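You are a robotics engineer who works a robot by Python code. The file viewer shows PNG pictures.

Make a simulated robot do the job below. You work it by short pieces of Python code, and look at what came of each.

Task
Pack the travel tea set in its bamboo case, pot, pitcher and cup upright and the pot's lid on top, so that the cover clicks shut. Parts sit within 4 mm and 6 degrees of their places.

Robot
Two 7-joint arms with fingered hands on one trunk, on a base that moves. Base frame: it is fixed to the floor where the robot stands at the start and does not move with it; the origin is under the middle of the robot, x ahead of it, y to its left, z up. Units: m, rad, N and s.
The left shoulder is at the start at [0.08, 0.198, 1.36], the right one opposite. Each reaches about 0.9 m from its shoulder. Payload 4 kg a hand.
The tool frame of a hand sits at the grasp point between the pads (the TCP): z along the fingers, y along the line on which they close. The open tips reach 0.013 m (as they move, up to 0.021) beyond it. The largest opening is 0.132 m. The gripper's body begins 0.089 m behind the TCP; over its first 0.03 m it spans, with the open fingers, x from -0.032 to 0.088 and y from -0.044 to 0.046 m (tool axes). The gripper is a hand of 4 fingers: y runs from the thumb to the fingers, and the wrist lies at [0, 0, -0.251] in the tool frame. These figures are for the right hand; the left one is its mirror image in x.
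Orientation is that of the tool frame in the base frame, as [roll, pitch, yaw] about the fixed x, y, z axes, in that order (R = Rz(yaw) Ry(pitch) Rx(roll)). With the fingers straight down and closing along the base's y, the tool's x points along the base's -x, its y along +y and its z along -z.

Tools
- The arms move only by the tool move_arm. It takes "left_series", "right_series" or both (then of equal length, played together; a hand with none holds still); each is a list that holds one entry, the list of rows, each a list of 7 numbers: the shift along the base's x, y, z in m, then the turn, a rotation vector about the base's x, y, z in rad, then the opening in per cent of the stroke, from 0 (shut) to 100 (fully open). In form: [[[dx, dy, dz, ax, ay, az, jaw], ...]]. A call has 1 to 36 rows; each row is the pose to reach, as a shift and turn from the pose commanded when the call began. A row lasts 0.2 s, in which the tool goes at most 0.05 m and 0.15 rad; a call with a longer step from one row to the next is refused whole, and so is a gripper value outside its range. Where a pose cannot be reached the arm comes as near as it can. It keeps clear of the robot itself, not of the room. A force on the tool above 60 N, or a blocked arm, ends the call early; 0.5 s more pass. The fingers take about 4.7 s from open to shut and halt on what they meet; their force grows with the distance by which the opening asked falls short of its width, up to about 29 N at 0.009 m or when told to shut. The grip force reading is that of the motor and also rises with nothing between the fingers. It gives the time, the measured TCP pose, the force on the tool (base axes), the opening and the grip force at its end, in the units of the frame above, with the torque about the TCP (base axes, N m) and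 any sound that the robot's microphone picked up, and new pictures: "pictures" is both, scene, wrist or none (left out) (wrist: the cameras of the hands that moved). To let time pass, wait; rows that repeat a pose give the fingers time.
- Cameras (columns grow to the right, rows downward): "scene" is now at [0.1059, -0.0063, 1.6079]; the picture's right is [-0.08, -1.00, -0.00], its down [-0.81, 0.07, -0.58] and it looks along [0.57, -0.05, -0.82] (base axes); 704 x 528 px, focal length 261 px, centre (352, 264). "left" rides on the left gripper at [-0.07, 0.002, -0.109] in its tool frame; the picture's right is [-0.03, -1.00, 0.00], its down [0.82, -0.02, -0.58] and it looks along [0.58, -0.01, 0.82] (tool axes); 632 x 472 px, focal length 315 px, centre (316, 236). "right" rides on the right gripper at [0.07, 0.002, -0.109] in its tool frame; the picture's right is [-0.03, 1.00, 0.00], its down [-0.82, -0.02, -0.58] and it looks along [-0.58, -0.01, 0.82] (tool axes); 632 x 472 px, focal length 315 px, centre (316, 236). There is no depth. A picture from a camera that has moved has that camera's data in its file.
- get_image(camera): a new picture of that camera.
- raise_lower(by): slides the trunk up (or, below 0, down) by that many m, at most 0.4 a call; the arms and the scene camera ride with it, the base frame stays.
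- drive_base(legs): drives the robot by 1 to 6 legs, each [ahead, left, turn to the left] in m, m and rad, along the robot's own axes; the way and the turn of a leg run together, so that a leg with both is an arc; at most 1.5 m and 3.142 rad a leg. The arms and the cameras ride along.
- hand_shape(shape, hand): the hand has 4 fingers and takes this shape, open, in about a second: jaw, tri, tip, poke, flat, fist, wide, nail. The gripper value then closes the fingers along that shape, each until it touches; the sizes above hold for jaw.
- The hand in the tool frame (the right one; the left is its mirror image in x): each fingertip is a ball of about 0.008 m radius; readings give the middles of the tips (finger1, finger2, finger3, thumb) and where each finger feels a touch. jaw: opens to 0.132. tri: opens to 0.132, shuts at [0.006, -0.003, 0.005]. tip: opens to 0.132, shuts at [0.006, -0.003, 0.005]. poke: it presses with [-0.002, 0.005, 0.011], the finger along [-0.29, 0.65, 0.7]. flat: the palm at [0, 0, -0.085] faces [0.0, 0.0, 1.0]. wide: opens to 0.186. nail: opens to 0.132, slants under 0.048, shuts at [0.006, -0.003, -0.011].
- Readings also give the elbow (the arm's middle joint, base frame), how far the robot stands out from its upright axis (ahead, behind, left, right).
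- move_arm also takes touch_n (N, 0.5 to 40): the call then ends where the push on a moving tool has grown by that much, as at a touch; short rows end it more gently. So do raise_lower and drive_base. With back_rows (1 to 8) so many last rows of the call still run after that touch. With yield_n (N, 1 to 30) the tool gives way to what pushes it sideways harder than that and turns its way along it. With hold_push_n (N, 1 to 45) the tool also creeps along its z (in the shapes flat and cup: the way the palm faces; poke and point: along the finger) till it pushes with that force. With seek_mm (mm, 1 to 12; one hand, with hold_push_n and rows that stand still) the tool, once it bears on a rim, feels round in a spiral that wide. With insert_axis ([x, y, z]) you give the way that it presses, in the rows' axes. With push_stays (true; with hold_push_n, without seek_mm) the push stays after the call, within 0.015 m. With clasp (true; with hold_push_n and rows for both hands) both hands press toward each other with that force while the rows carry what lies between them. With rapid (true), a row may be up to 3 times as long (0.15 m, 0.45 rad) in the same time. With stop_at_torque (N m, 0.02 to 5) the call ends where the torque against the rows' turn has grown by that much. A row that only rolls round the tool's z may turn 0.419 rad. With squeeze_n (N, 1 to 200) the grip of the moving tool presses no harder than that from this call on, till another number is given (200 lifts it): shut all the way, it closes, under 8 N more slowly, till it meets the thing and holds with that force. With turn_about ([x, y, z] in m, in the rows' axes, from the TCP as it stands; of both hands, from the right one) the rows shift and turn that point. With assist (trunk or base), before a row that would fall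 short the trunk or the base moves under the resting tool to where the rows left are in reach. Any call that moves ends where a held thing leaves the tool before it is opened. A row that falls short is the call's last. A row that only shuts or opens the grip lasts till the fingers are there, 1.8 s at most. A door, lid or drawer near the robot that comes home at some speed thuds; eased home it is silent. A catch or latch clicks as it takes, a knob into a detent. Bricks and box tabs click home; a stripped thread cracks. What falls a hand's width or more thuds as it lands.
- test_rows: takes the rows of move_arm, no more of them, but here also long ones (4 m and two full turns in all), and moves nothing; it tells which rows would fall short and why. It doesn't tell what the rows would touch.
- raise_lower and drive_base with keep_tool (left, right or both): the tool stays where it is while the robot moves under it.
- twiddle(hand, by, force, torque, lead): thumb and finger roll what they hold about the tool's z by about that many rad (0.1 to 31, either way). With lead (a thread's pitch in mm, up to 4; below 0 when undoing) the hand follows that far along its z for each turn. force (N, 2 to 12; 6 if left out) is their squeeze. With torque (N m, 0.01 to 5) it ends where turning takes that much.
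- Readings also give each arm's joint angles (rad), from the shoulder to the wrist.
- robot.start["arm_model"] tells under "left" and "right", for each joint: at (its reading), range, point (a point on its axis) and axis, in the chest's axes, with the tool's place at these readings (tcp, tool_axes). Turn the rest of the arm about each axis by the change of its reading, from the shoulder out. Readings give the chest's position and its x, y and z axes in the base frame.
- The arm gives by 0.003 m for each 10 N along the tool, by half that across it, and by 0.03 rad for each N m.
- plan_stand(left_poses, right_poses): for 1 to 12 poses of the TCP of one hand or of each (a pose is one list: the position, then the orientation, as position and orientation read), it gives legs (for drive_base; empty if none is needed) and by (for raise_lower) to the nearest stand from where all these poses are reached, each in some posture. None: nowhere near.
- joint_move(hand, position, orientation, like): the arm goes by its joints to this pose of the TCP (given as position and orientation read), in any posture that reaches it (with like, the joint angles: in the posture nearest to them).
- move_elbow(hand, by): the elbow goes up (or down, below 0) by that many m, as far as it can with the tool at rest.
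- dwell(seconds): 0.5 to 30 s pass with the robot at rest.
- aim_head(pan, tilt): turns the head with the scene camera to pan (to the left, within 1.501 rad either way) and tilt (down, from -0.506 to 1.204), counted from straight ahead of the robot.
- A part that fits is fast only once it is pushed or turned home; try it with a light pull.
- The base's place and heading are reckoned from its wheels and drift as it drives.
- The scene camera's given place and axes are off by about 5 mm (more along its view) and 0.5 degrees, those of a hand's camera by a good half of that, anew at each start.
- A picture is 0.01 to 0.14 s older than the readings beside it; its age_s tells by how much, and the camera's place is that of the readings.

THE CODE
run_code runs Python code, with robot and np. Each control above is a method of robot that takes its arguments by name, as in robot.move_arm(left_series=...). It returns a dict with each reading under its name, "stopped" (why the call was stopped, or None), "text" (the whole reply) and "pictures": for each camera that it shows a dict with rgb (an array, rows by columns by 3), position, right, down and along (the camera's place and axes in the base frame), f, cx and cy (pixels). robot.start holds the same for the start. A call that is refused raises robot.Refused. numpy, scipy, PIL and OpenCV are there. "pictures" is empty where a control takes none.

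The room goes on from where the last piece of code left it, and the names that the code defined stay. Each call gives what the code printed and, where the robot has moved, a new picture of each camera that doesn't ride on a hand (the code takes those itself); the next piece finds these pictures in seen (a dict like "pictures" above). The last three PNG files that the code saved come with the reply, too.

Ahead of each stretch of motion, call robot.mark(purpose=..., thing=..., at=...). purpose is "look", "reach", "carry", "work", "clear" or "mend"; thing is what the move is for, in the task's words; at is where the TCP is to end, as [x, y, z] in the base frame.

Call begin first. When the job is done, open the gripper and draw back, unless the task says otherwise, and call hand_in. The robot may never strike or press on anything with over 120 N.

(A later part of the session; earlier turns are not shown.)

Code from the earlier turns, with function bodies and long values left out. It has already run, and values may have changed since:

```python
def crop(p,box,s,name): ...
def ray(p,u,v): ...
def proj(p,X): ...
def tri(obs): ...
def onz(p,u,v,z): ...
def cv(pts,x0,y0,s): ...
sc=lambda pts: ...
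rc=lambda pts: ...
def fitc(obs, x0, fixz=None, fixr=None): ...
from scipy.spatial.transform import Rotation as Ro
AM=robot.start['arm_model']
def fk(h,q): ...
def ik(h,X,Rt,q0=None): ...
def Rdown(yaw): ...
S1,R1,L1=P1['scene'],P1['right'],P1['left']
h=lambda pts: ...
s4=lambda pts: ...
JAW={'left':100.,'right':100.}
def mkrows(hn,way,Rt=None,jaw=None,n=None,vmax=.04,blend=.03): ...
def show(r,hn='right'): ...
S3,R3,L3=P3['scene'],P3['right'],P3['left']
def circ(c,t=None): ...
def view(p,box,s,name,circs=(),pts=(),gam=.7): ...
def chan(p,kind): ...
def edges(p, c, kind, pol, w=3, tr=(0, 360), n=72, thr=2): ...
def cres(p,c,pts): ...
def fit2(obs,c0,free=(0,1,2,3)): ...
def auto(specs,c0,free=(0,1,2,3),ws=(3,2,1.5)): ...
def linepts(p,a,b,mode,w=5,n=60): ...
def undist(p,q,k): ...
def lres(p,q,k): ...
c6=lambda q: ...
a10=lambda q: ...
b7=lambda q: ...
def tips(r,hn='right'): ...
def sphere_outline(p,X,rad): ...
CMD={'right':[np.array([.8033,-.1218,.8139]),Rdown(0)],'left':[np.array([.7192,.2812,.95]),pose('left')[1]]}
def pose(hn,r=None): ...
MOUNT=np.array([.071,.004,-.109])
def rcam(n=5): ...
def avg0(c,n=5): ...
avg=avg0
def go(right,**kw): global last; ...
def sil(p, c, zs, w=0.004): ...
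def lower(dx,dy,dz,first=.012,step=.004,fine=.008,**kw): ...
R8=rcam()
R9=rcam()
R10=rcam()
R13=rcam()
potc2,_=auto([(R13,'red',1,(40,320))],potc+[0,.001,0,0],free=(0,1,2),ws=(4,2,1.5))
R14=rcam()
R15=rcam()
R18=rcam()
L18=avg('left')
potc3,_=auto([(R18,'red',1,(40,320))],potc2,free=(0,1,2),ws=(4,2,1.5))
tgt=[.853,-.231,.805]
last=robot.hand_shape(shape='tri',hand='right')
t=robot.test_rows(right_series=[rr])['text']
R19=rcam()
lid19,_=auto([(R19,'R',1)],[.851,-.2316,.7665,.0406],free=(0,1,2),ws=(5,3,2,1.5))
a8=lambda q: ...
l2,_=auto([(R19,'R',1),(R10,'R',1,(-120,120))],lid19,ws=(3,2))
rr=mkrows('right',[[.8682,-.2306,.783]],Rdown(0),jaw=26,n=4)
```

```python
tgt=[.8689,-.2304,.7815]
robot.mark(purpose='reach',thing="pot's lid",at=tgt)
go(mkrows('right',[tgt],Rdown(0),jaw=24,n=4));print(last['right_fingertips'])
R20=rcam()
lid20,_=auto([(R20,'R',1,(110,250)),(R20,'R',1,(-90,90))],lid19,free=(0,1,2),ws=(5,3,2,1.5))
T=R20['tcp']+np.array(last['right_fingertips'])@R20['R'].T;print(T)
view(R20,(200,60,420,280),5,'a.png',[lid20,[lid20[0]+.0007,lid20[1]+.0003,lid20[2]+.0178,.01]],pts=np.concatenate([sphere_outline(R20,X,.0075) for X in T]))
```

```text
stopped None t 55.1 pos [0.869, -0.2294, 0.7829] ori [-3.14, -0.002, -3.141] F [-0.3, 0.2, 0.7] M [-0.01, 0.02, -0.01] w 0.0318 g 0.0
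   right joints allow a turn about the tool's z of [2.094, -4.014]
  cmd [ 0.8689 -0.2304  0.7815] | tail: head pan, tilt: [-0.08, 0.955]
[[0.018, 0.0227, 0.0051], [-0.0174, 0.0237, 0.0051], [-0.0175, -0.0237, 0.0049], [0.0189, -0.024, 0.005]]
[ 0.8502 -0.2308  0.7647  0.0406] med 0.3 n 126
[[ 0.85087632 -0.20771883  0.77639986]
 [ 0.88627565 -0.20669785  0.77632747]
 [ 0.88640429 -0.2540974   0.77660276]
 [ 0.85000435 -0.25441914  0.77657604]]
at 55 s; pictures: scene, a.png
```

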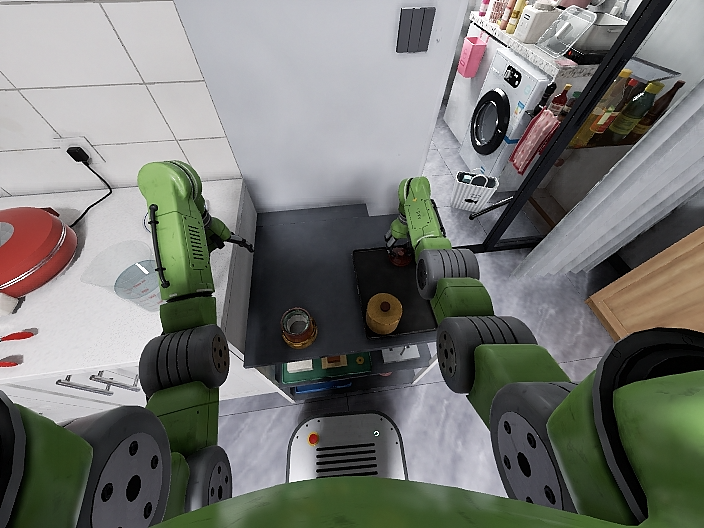

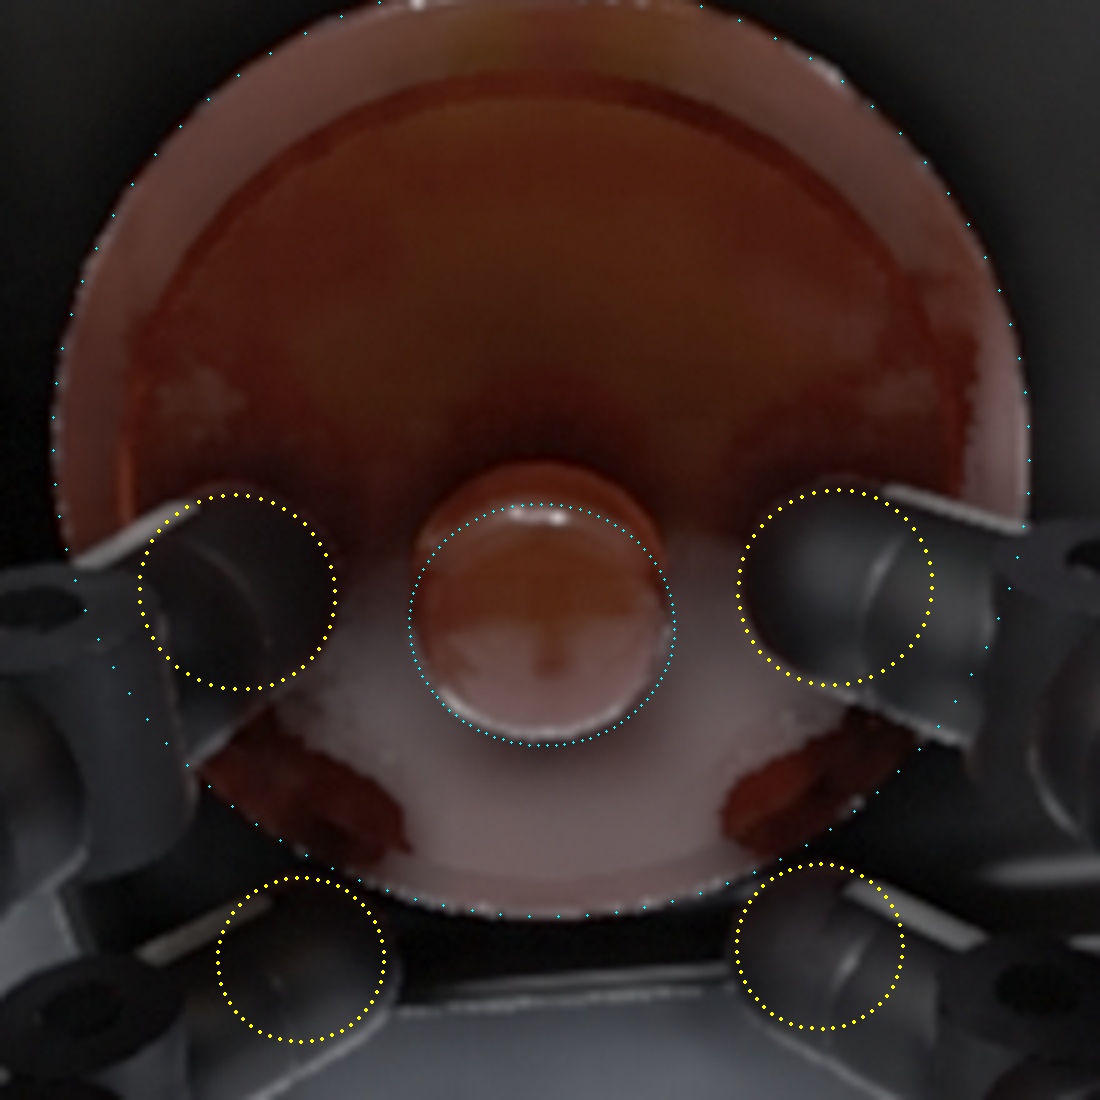

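```python
go([[0,0,0,0,0,0,0],[0,0,0,0,0,0,0]],squeeze_n=10);print(last['right_fingertips'])
R21=rcam()
lid21,_=auto([(R21,'R',1,(110,250)),(R21,'R',1,(-40,40))],lid20,free=(0,1,2),ws=(5,3,2,1.5));print(lid21[:3]-R21['tcp'])
view(R21,(200,40,420,280),5,'a.png',[lid21,[lid21[0]+.0007,lid21[1]+.0003,lid21[2]+.0178,.01]])
```

```text
stopped None t 57.2 pos [0.8692, -0.2293, 0.7827] ori [-3.14, -0.002, -3.141] F [1.0, -0.3, 0.5] M [0.02, -0.02, -0.03] w 0.011 g 9.7
   left_mean force [-0.06, 0.09, 0.12]
   right_mean force [-0.11, -0.16, 0.2]
   right_touch [[0.0178, 0.01, 0.0049], None, None, [0.0189, -0.0097, 0.0047]]
   right joints allow a turn about the tool's z of [2.094, -4.014]
  cmd [ 0.8689 -0.2304  0.7815] | tail: head pan, tilt: [-0.08, 0.955]
[[0.0181, 0.0156, 0.005], [-0.0179, 0.0054, 0.0037], [-0.0177, -0.0062, 0.0039], [0.0197, -0.0154, 0.005]]
[ 0.8499 -0.2302  0.7652  0.0406] med 0.2 n 114
[-0.01904419  0.00023618 -0.01633514]
at 57 s; pictures: scene, a.png
```

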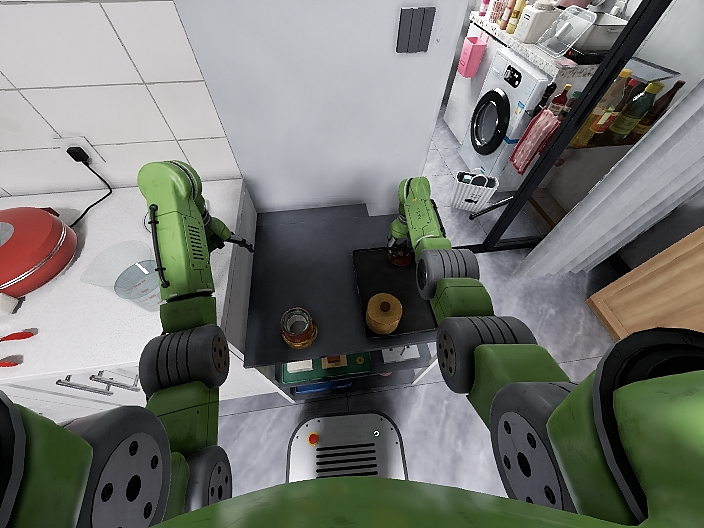

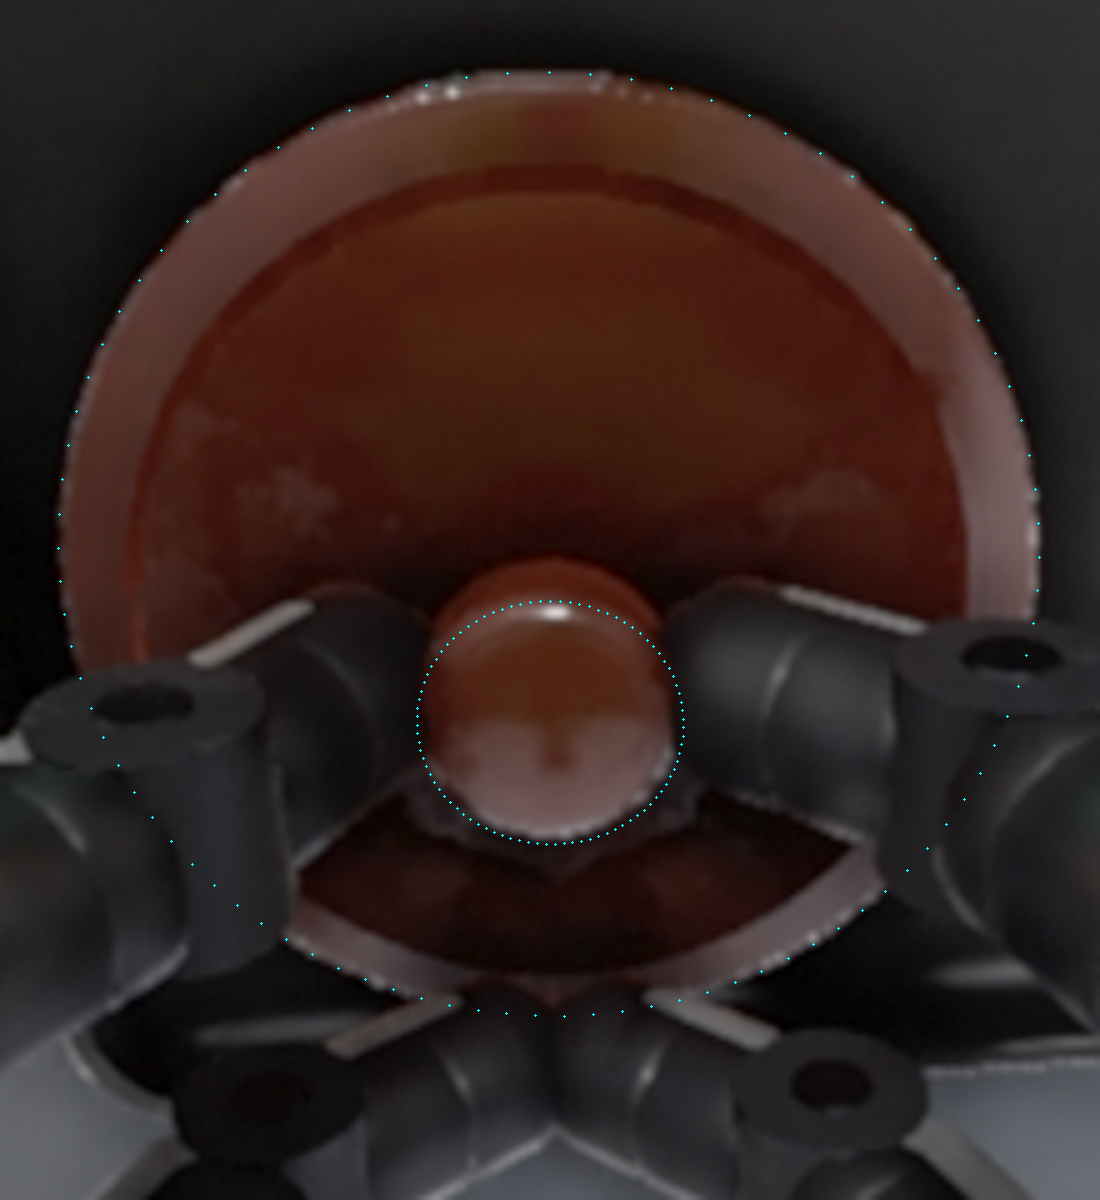

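```python
tgt=[.6215,.1122,.868]
rr=mkrows('right',[[.8689,-.2304,.84],[.72,-.02,.885],[.64,.088,.88],tgt],Rdown(0),vmax=.036,blend=.04)
t=robot.test_rows(right_series=[rr])['text'];print(len(rr),t);assert 'every row' in t
robot.mark(purpose='carry',thing="pot's lid",at=tgt)
go(rr)
R22=rcam();L22=avg('left')
lid22,_=auto([(R22,'red',1,(75,125)),(R22,'red',1,(235,285)),(R22,'R',1,(-40,40))],lid21+np.r_[R22['tcp']-R21['tcp'],0],free=(0,1,2),ws=(3,2,1.5));print(lid22[:3]-R22['tcp'])
view(R22,(200,10,420,280),5,'r.png',[lid21+np.r_[R22['tcp']-R21['tcp'],0],potc3])
view(L22,(250,230,380,390),7,'l.png')
```

```text
20 every row is in reach
right fingertips at the last pose, as now bent (base frame): [[0.602, 0.127, 0.864], [0.638, 0.117, 0.865], [0.638, 0.106, 0.865], [0.601, 0.097, 0.864]]
stopped None t 62.2 pos [0.6226, 0.1124, 0.8687] ori [-3.14, -0.002, -3.141] F [-0.1, 0.1, -0.4] M [-0.02, -0.01, 0.01] w 0.0109 g 10.4
   right_touch [[0.0176, 0.0103, 0.0051], None, None, [0.019, -0.0101, 0.0048]]
   right joints allow a turn about the tool's z of [1.92, -4.538]
  cmd [0.6215 0.1122 0.868 ] | tail: head pan, tilt: [-0.08, 0.955]
[0.6031 0.1123 0.8506 0.0406] med 0.19 n 154
[-0.01841278  0.00012841 -0.01741876]
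at 62 s; pictures: scene, r.png, l.png
```

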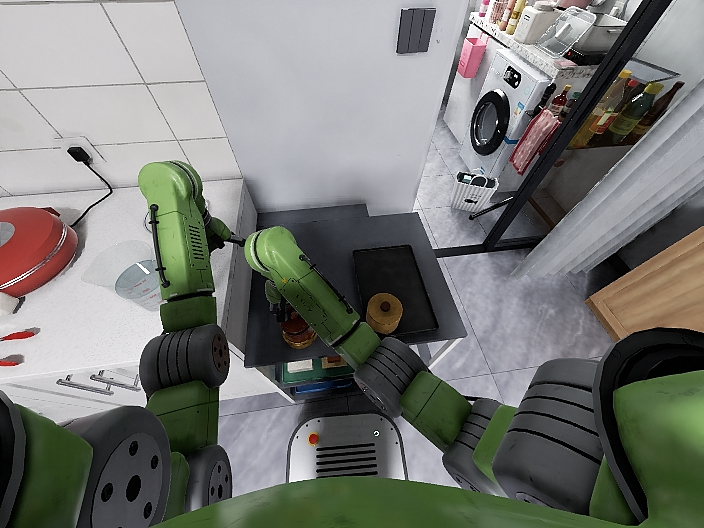

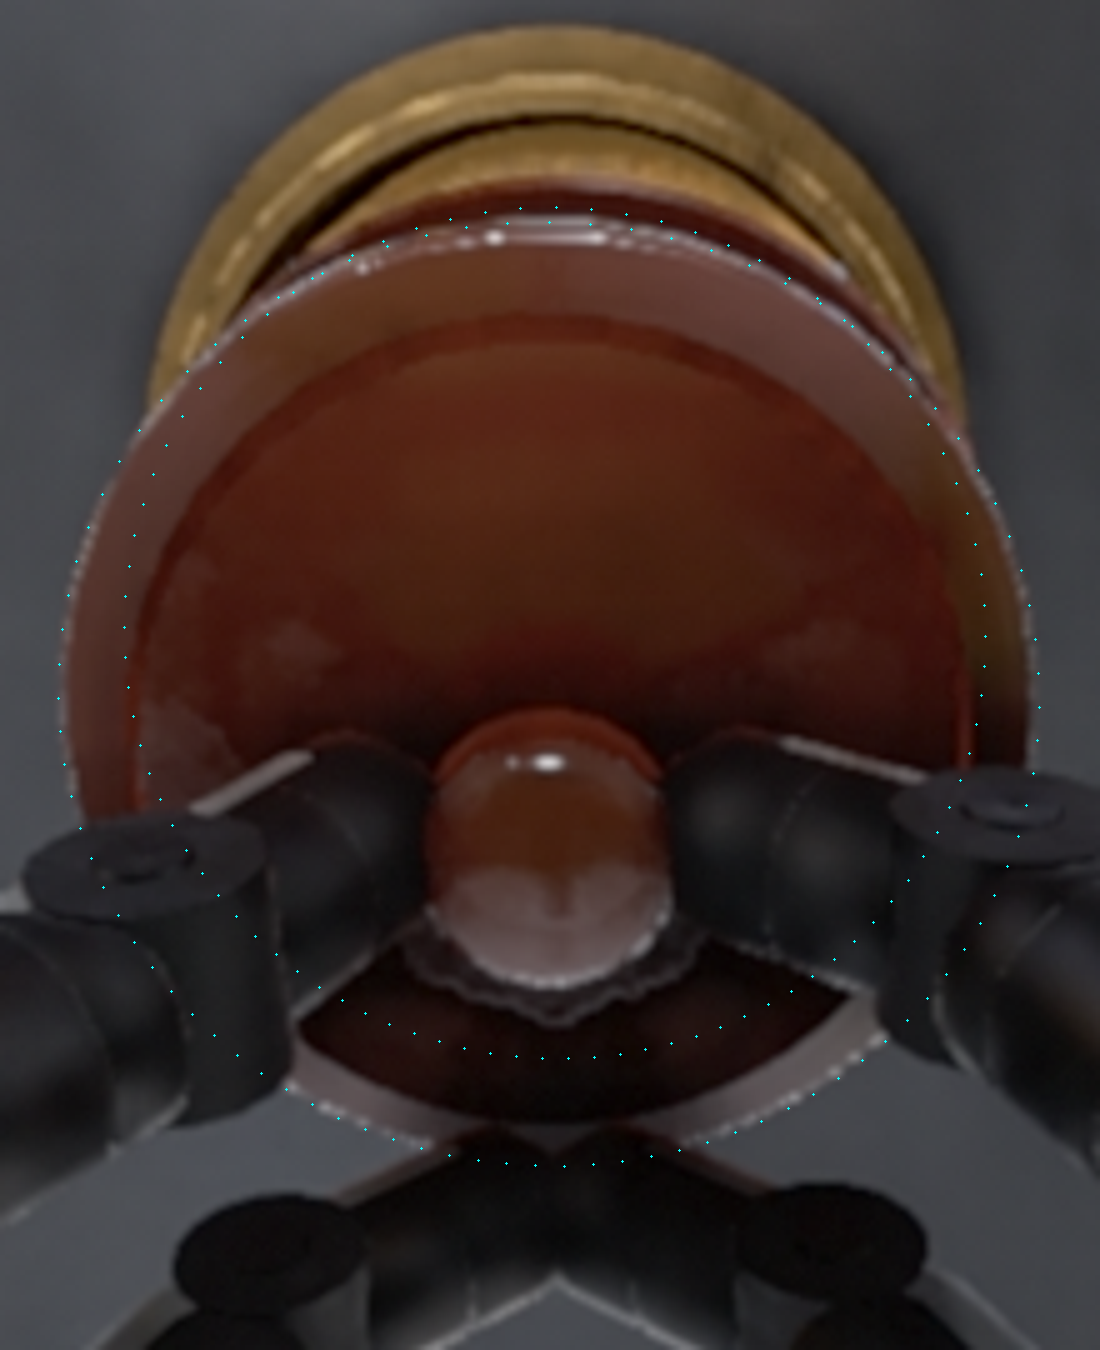

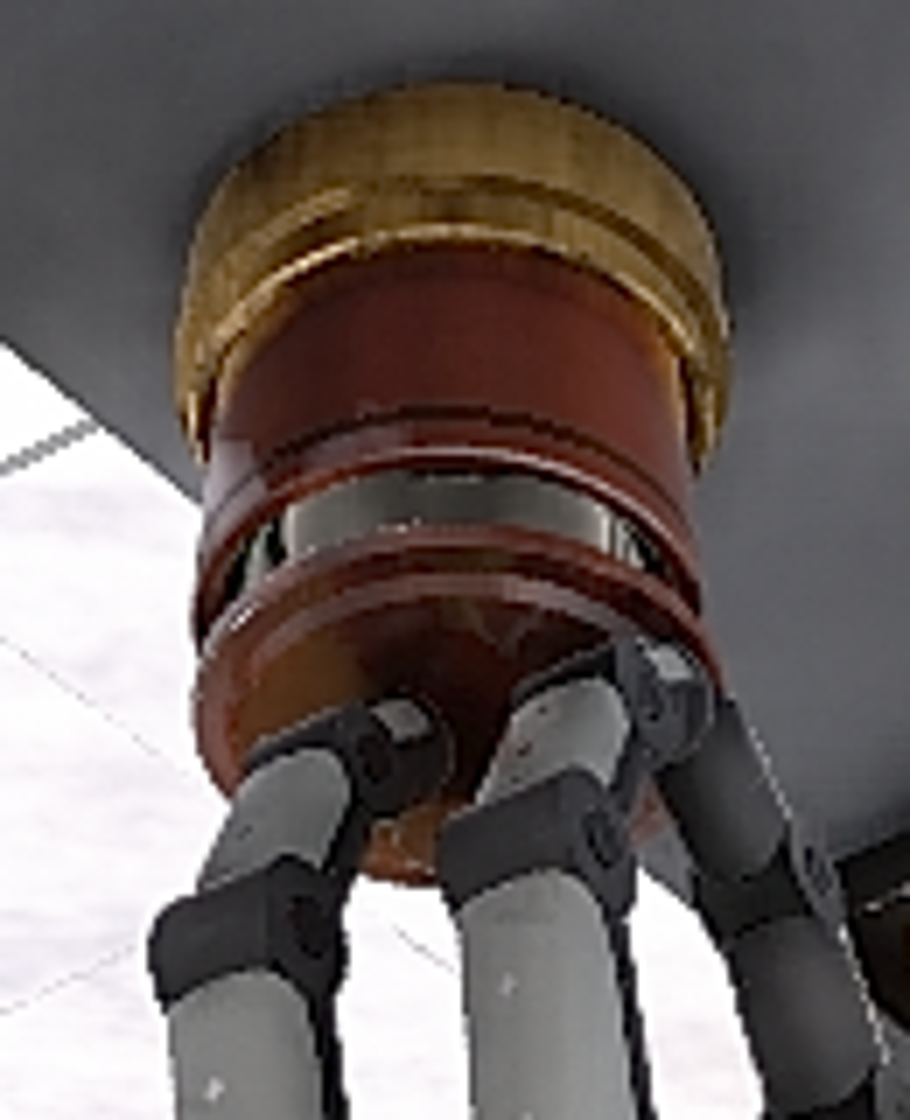

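```python
for R_ in (R8,R13,R18,R22): auto([(R_,'wood',1,(115,150)),(R_,'wood',1,(210,245))],[.6015,.112,.774,.0502],free=(0,1),ws=(5,3,2))
for R_ in (R18,R22): c,o=auto([(R_,'G',-1,(145,215))],[.602,.113,.831,.0402],free=(0,1),ws=(5,3,2))
a=sil(L22,[.6025,.1130,0,.050],[.757,.762,.767,.772])
a=sil(L22,[.6025,.1130,0,.040],[.81,.815,.82,.83,.848,.85])
for z in (.8485,): 
    X1=onz(L22,250+193/7,230+712/7,z);X2=onz(L22,250+728/7,230+700/7,z);print(X1,X2,((X1+X2)/2-[.6025,.113,0])[:2]@[.824,-.567])
```

```text
[0.6019 0.1114 0.774  0.0502] med 0.21 n 129
[0.602  0.1126 0.774  0.0502] med 0.19 n 140
[0.6021 0.1116 0.774  0.0502] med 0.39 n 144
[0.601  0.1123 0.774  0.0502] med 0.1 n 144
[0.6021 0.1119 0.831  0.0402] med 0.6 n 72
[0.6008 0.1135 0.831  0.0402] med 0.12 n 57
lat dir [ 0.825 -0.566]
[[ 0.757 -0.825 48.875]
 [ 0.762 -1.3   49.05 ]
 [ 0.767 -0.8   49.2  ]
 [ 0.772 -1.275 49.275]]
lat dir [ 0.825 -0.566]
[[ 0.81  -2.175 39.375]
 [ 0.815 -1.75  39.7  ]
 [ 0.82  -2.65  39.25 ]
 [ 0.83  -1.925 39.775]
 [ 0.848 -0.825 39.125]
 [ 0.85   1.175 40.875]]
[0.57291544 0.13913303 0.8485    ] [0.63964297 0.09705288 0.8485    ] 0.0002263590966025471
at 62 s; pictures: none, as the robot has not moved
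```

```python
robot.mark(purpose='carry',thing="pot's lid",at=[.6195,.1131,.85])
lower(-.002,.0009,.022,first=.006,step=.003,fine=.008,touch_n=2.5)
if last['stopped']: CMD['right'][0][:2]=[.6195,.1131];CMD['right'][0][2]-=.001
R23=rcam();L23=avg('left')
view(R23,(200,10,420,280),4,'r.png')
view(L23,(250,230,380,390),7,'l.png')
```

```text
stopped stopped in row 8 (right hand): the force on the tool changed by as much as was asked; the commanded pose now lies on the row's line, as far along as the tool got t 64.2 pos [0.618, 0.1131, 0.8543] ori [-3.14, -0.001, 3.141] F [-0.1, 0.2, 0.1] M [0.0, 0.01, -0.01] w 0.011 g 9.8
   right_touch [[0.0182, 0.0098, 0.0048], None, None, [0.0186, -0.0093, 0.0052]]
   right joints allow a turn about the tool's z of [1.92, -4.538]
   stopped in row 8 (right hand) the force on the tool changed by as much as was asked; the commanded pose now lies on the row's line, as far along as the tool got
  cmd [0.618  0.1131 0.8543] | tail: stopped in row 8 (right hand): the force on the tool changed by as much as was asked; the commanded pose now lies on the row's line, as far along as the tool got
at 64 s; pictures: scene, r.png, l.png
```

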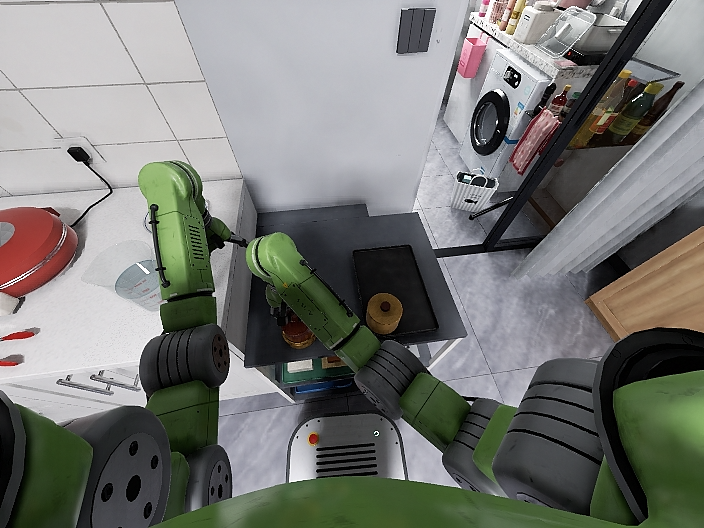

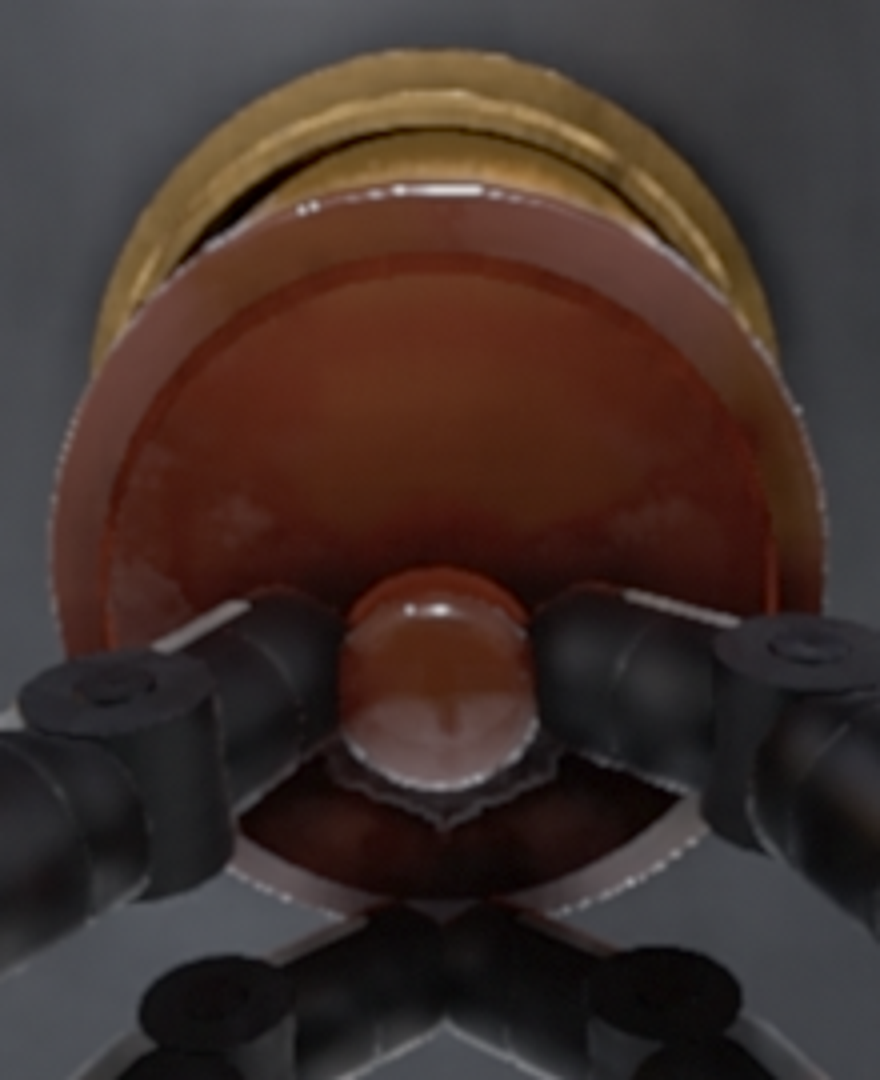

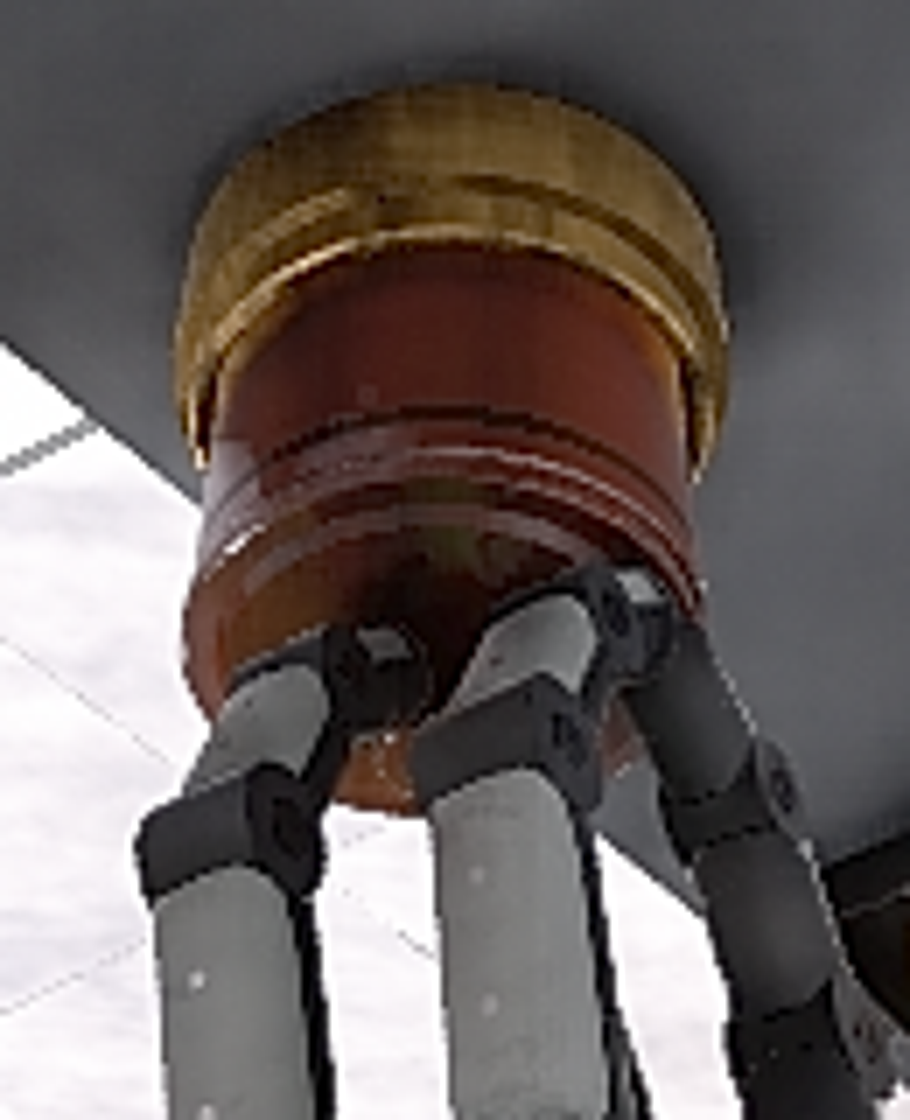

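```python
robot.mark(purpose='clear',thing="pot's lid",at=[.6195,.1131,.885])
go([[0,0,0,0,0,0,26],[0,0,.006,0,0,0,30],[0,0,.02,0,0,0,36],[0,0,.032,0,0,0,42]])
R24=rcam();L24=avg('left')
lid24,_=auto([(R24,'red',1,(-125,125))],[.6012,.1132,.835,.0406],free=(0,1,2),ws=(4,2,1.5))
cs24,_=auto([(R24,'wood',1,(115,150)),(R24,'wood',1,(210,245))],[.6015,.112,.774,.0502],free=(0,1),ws=(5,3,2))
view(R24,(200,10,420,240),5,'r.png',[lid24])
view(L24,(250,230,380,390),7,'l.png')
```

```text
stopped None t 66.5 pos [0.6177, 0.1142, 0.8873] ori [-3.142, -0.001, 3.141] F [0.4, 0.5, 0.1] M [0.0, -0.02, -0.01] w 0.0551 g 0.0
   right joints allow a turn about the tool's z of [1.92, -4.538]
  cmd [0.6195 0.1131 0.8853] | tail: head pan, tilt: [-0.08, 0.955]
[0.6015 0.1133 0.8358 0.0406] med 0.2 n 69
[0.6027 0.1121 0.774  0.0502] med 0.1 n 144
at 67 s; pictures: scene, r.png, l.png
```

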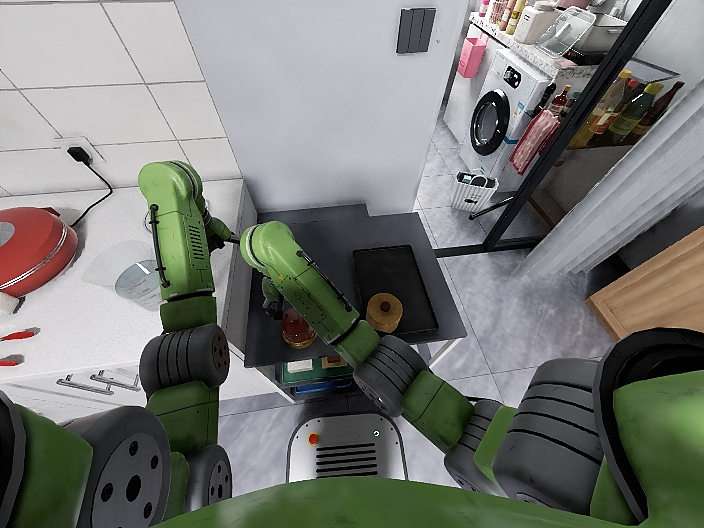

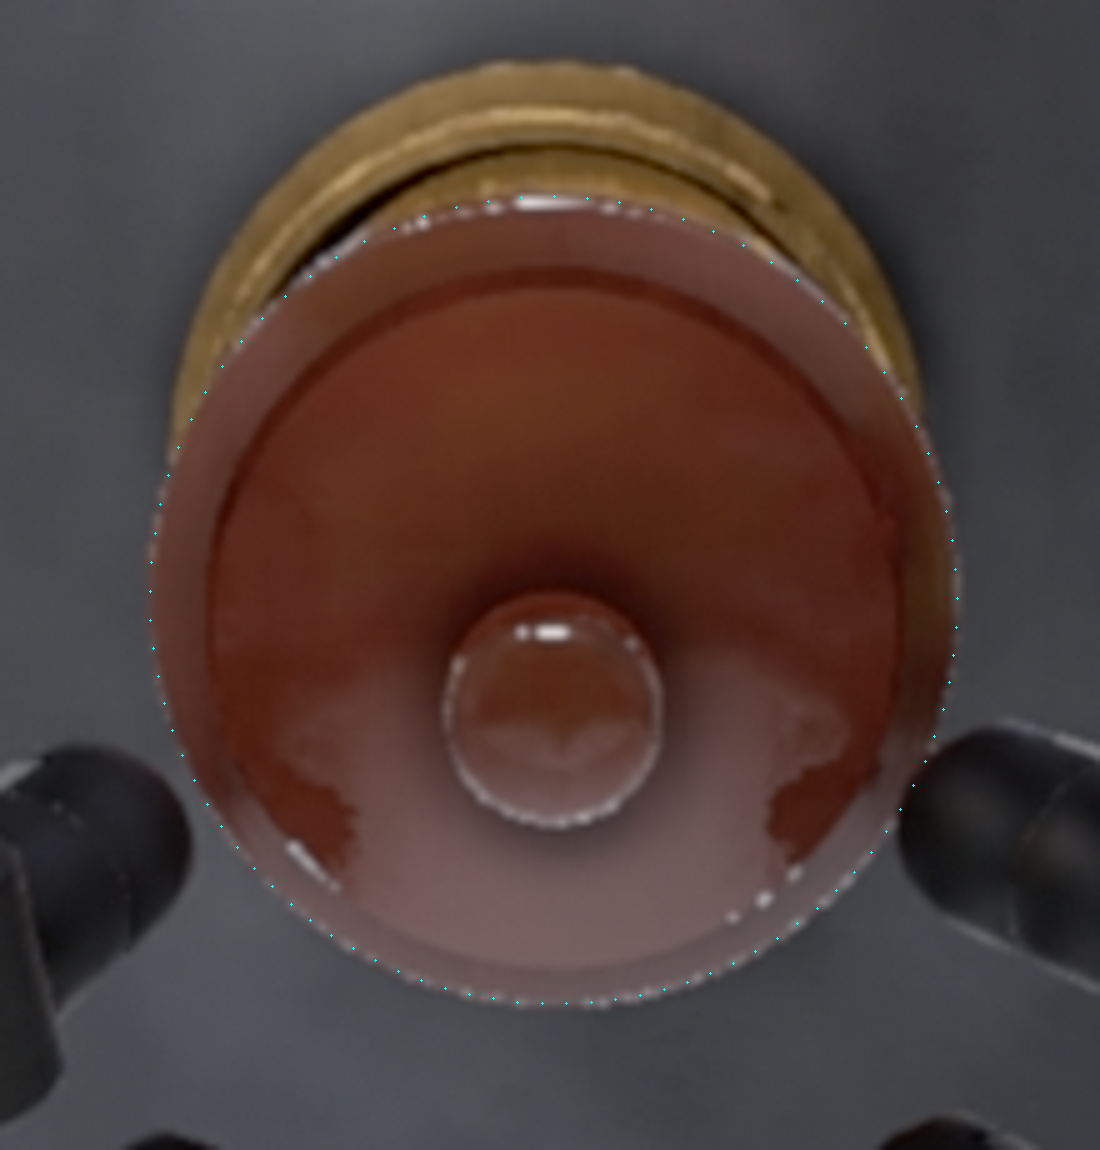

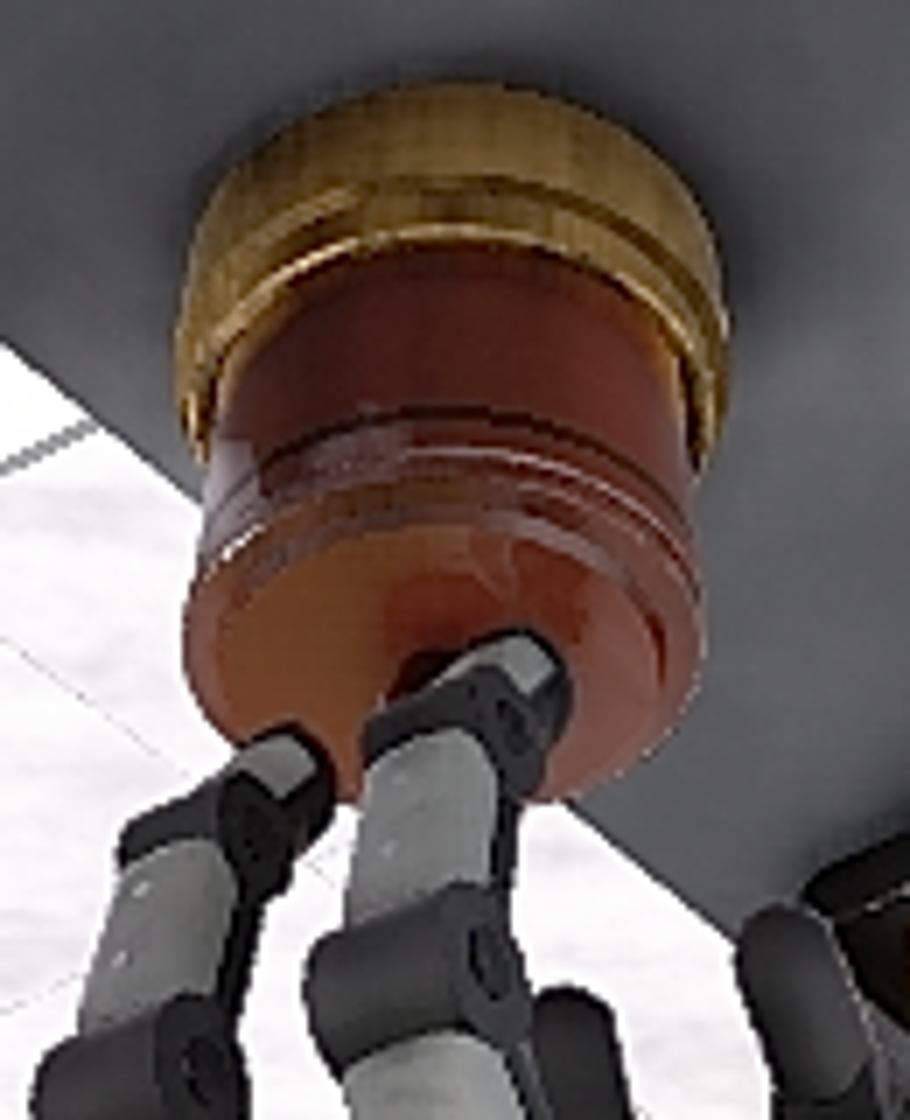

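```python
R1c=dict(R1);R1c['position']=np.array([.5945,-.2418,.958])+Rdown(0)@MOUNT
ct,_=auto([(R1c,'wood',1,(-100,20)),(R1c,'wood',1,(90,150)),(R14,'wood',1,(-60,60)),(R15,'wood',1,(-60,60))],[.627,-.1345,.8244,.0502],ws=(6,3,2))
cb,_=auto([(R1c,'wood',1,(170,280)),(R9,'wood',1,(-80,-45))],[ct[0],ct[1],.755,ct[3]],free=(2,),ws=(4,2))
print('knob',fit2([(R1c,cv([(452,650),(673,615),(575,545),(545,742)],360,65,6))],[*ct[:2],.84,.014],free=(2,3)))
view(R1c,(360,65,530,235),6,'a.png',[ct,cb])
view(R9,(420,0,632,130),5,'b.png',[ct,cb])
# left camera: shift its pose so that the pot rim matches, then read heights
Lc=dict(L18)
print('rim pts',proj(Lc,np.array([[.6022,.1128,.831]])))
view(L18,(250,230,380,390),7,'c.png',[[.6022,.1122,z,r] for z,r in [(.752,.05),(.774,.05),(.784,.046),(.831,.0403)]])
```

```text
[ 0.6247 -0.1352  0.826   0.0504] med 0.3 n 269
[ 0.6247 -0.1352  0.7526  0.0504] med 0.09 n 77
knob (array([ 0.62470805, -0.13521217,  0.84320091,  0.0135848 ]), 0.1493961577867089, 4)
rim pts [[315.34582613 321.6412659 ]]
at 67 s; pictures: a.png, b.png, c.png
```

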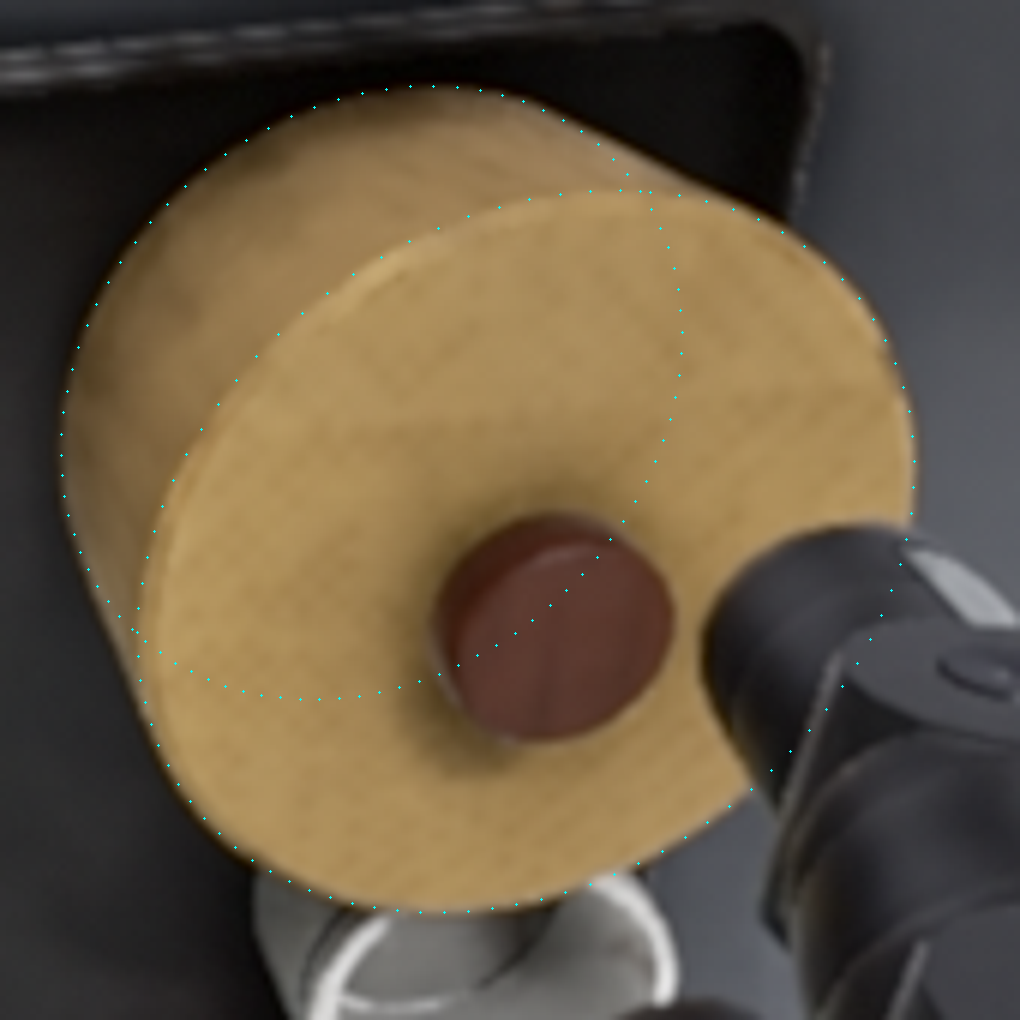

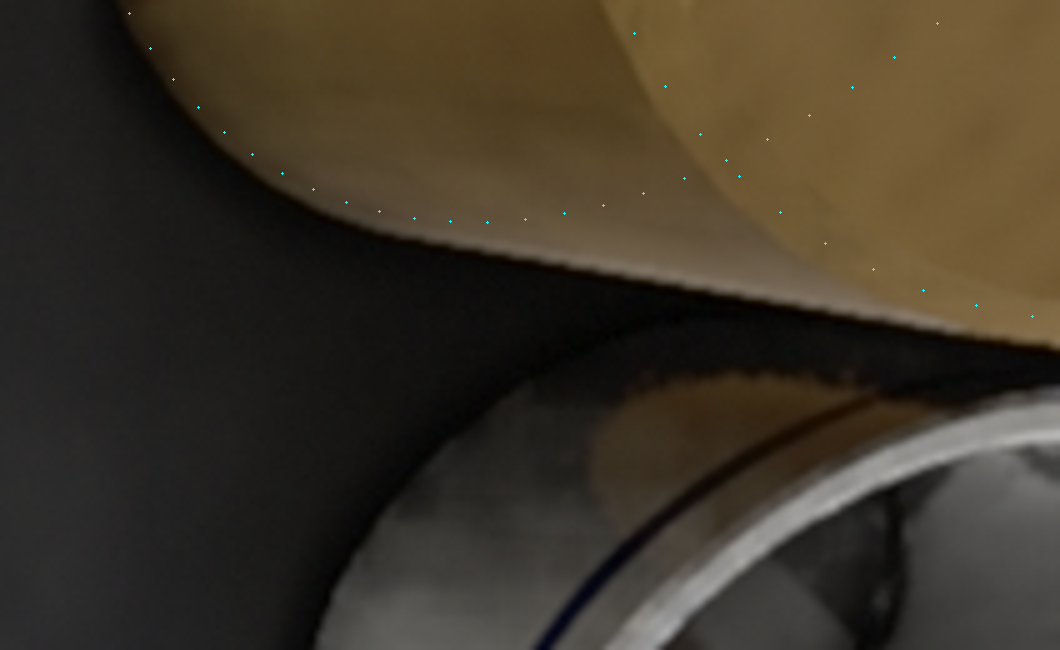

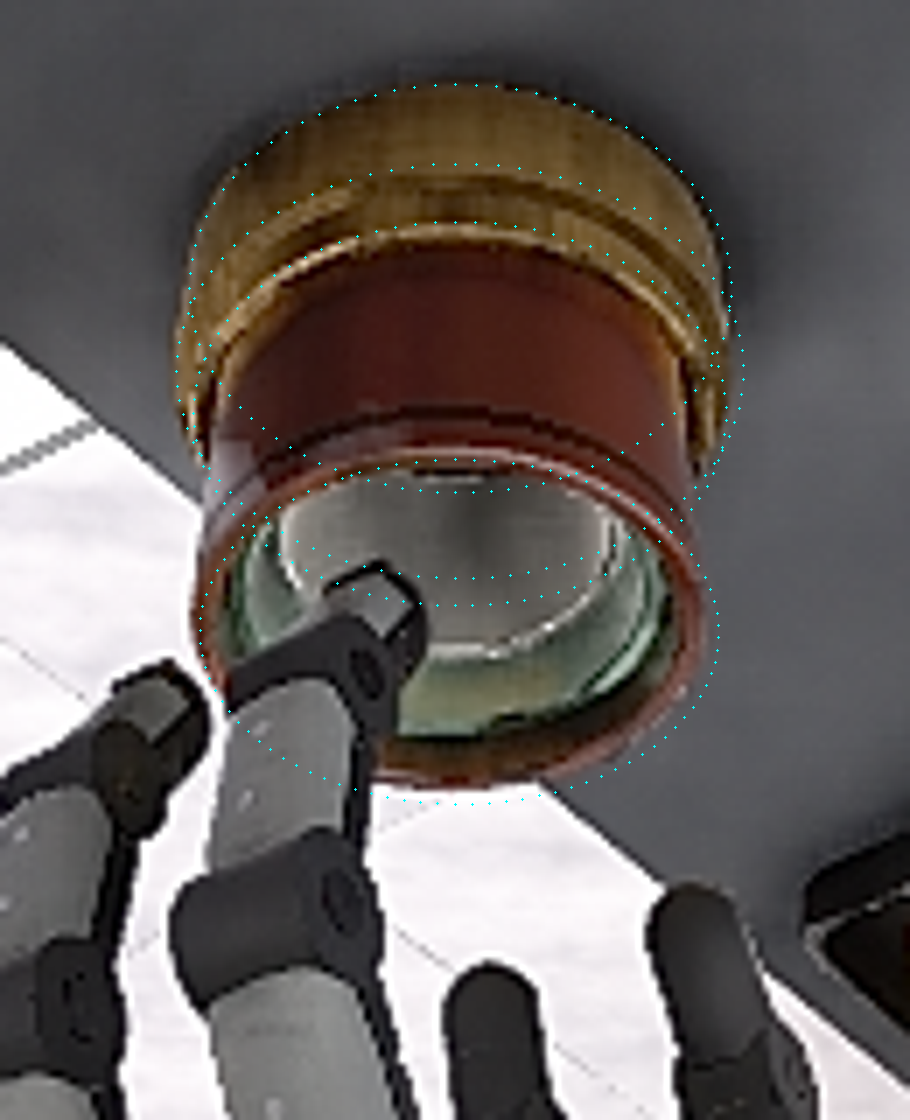

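```python
print('jug',onz(S3,138,284,.903),onz(S3,160,284,.903),onz(S1,165,266,1.0),onz(S1,190,290,1.0),onz(S1,200,280,1.0))
B=np.array(last['chest position'])
Rx=lambda a:Ro.from_euler('x',a).as_matrix()
RH=Rx(np.pi/2)@Rdown(0);LH=Rx(-np.pi/2)@Rdown(0)
def sim(hn,q,p0,R0,p1,R1,n=6):
    rv=Ro.from_matrix(R1@R0.T).as_rotvec()
    for u in np.linspace(0,1,n+1)[1:]:
        q,e,er=ik(hn,np.array(p0)*(1-u)+np.array(p1)*u-B,Ro.from_rotvec(rv*u).as_matrix()@R0,np.clip(q,np.array(AM[hn]['range'])[:,0]+.031,np.array(AM[hn]['range'])[:,1]-.031))
        pts=fk(hn,q)[2]+B;print(hn,round(u,2),np.round(q,2),round(e,4),round(er,3),'elbow',np.round(pts[3],2),'wrist',np.round(pts[5],2))
    return q
H=np.array([.62,-.02,1.03])
q=sim('right',np.array(last['right_joint angles']),[.62,.113,.88],Rdown(0),H+[.0185,-.017,0],RH)
q=sim('left',np.array(last['left_joint angles']),CMD['left'][0],CMD['left'][1],H+[0,.05,0],LH)
q=sim('left',q,H,LH,[.602,.113,.87],Rdown(0))
```

```text
jug [0.71503779 0.53508622 0.903     ] [0.71028034 0.47643183 0.903     ] [0.77132566 0.48400363 1.        ] [0.68634188 0.39254304 1.        ] [0.71597322 0.37400931 1.        ]
right 0.17 [-0.58 -0.18  1.07  1.22  2.34  2.57  1.21] 0.0 0.0 elbow [ 0.39 -0.13  1.02] wrist [0.62 0.02 1.15]
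right 0.33 [-0.37 -0.26  1.01  1.44  2.68  2.5   1.21] 0.0 0.0 elbow [ 0.37 -0.16  1.  ] wrist [ 0.63 -0.06  1.15]
right 0.5 [-0.17  0.34 -0.21  2.24  2.83  2.74  1.1 ] 0.0012 0.016 elbow [ 0.4  -0.18  0.94] wrist [ 0.63 -0.14  1.14]
right 0.67 [-0.08  0.35 -0.21  2.3   2.83  2.83  1.04] 0.0026 0.23 elbow [ 0.4  -0.19  0.94] wrist [ 0.63 -0.17  1.15]
right 0.83 [-0.02 -0.15  0.79  1.73  2.83  2.83  0.95] 0.0035 0.497 elbow [ 0.39 -0.19  0.98] wrist [ 0.63 -0.19  1.18]
right 1.0 [ 0.1  -0.4   1.63  0.78  2.83  2.83  0.54] 0.0211 0.734 elbow [ 0.39 -0.21  1.08] wrist [ 0.68 -0.24  1.18]
left 0.17 [ 0.25 -0.28  1.5   0.89  2.17  2.83 -2.12] 0.0 0.0 elbow [0.4  0.23 1.08] wrist [0.68 0.3  1.21]
left 0.33 [ 0.32 -0.37  1.42  1.11  2.49  2.83 -2.15] 0.0 0.0 elbow [0.38 0.23 1.05] wrist [0.64 0.32 1.19]
left 0.5 [ 0.37 -0.35  1.17  1.37  2.83  2.81 -2.12] 0.0 0.0 elbow [0.37 0.23 1.02] wrist [0.62 0.33 1.16]
left 0.67 [ 0.29 -0.46  1.37  1.23  2.83  2.83 -2.24] 0.0048 0.247 elbow [0.36 0.22 1.04] wrist [0.63 0.3  1.17]
left 0.83 [ 0.2  -0.55  1.63  0.97  2.83  2.83 -2.42] 0.0133 0.496 elbow [0.36 0.21 1.07] wrist [0.64 0.27 1.18]
left 1.0 [ 0.08 -0.53  1.63  0.97  2.83  2.83 -2.53] 0.0165 0.744 elbow [0.37 0.2  1.07] wrist [0.65 0.23 1.19]
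left 0.17 [-0.08  0.31 -0.21  2.45  2.83  2.83 -2.  ] 0.0123 0.487 elbow [0.39 0.19 0.94] wrist [0.59 0.17 1.17]
left 0.33 [-0.    0.36 -0.42  2.49  2.83  2.83 -2.16] 0.0112 0.245 elbow [0.37 0.2  0.93] wrist [0.6  0.2  1.14]
left 0.5 [ 0.07  0.31 -0.42  2.45  2.83  2.83 -2.29] 0.0103 0.073 elbow [0.35 0.2  0.93] wrist [0.6  0.22 1.12]
left 0.67 [ 0.01  0.24 -0.42  2.51  2.56  2.83 -2.39] 0.0199 0.159 elbow [0.33 0.2  0.93] wrist [0.58 0.2  1.11]
left 0.83 [-0.12  0.2  -0.42  2.54  2.22  2.83 -2.5 ] 0.027 0.196 elbow [0.31 0.19 0.93] wrist [0.56 0.17 1.1 ]
left 1.0 [-0.26  0.17 -0.42  2.51  1.87  2.83 -2.58] 0.0265 0.202 elbow [0.3  0.19 0.92] wrist [0.55 0.13 1.09]
at 67 s; pictures: none, as the robot has not moved
```

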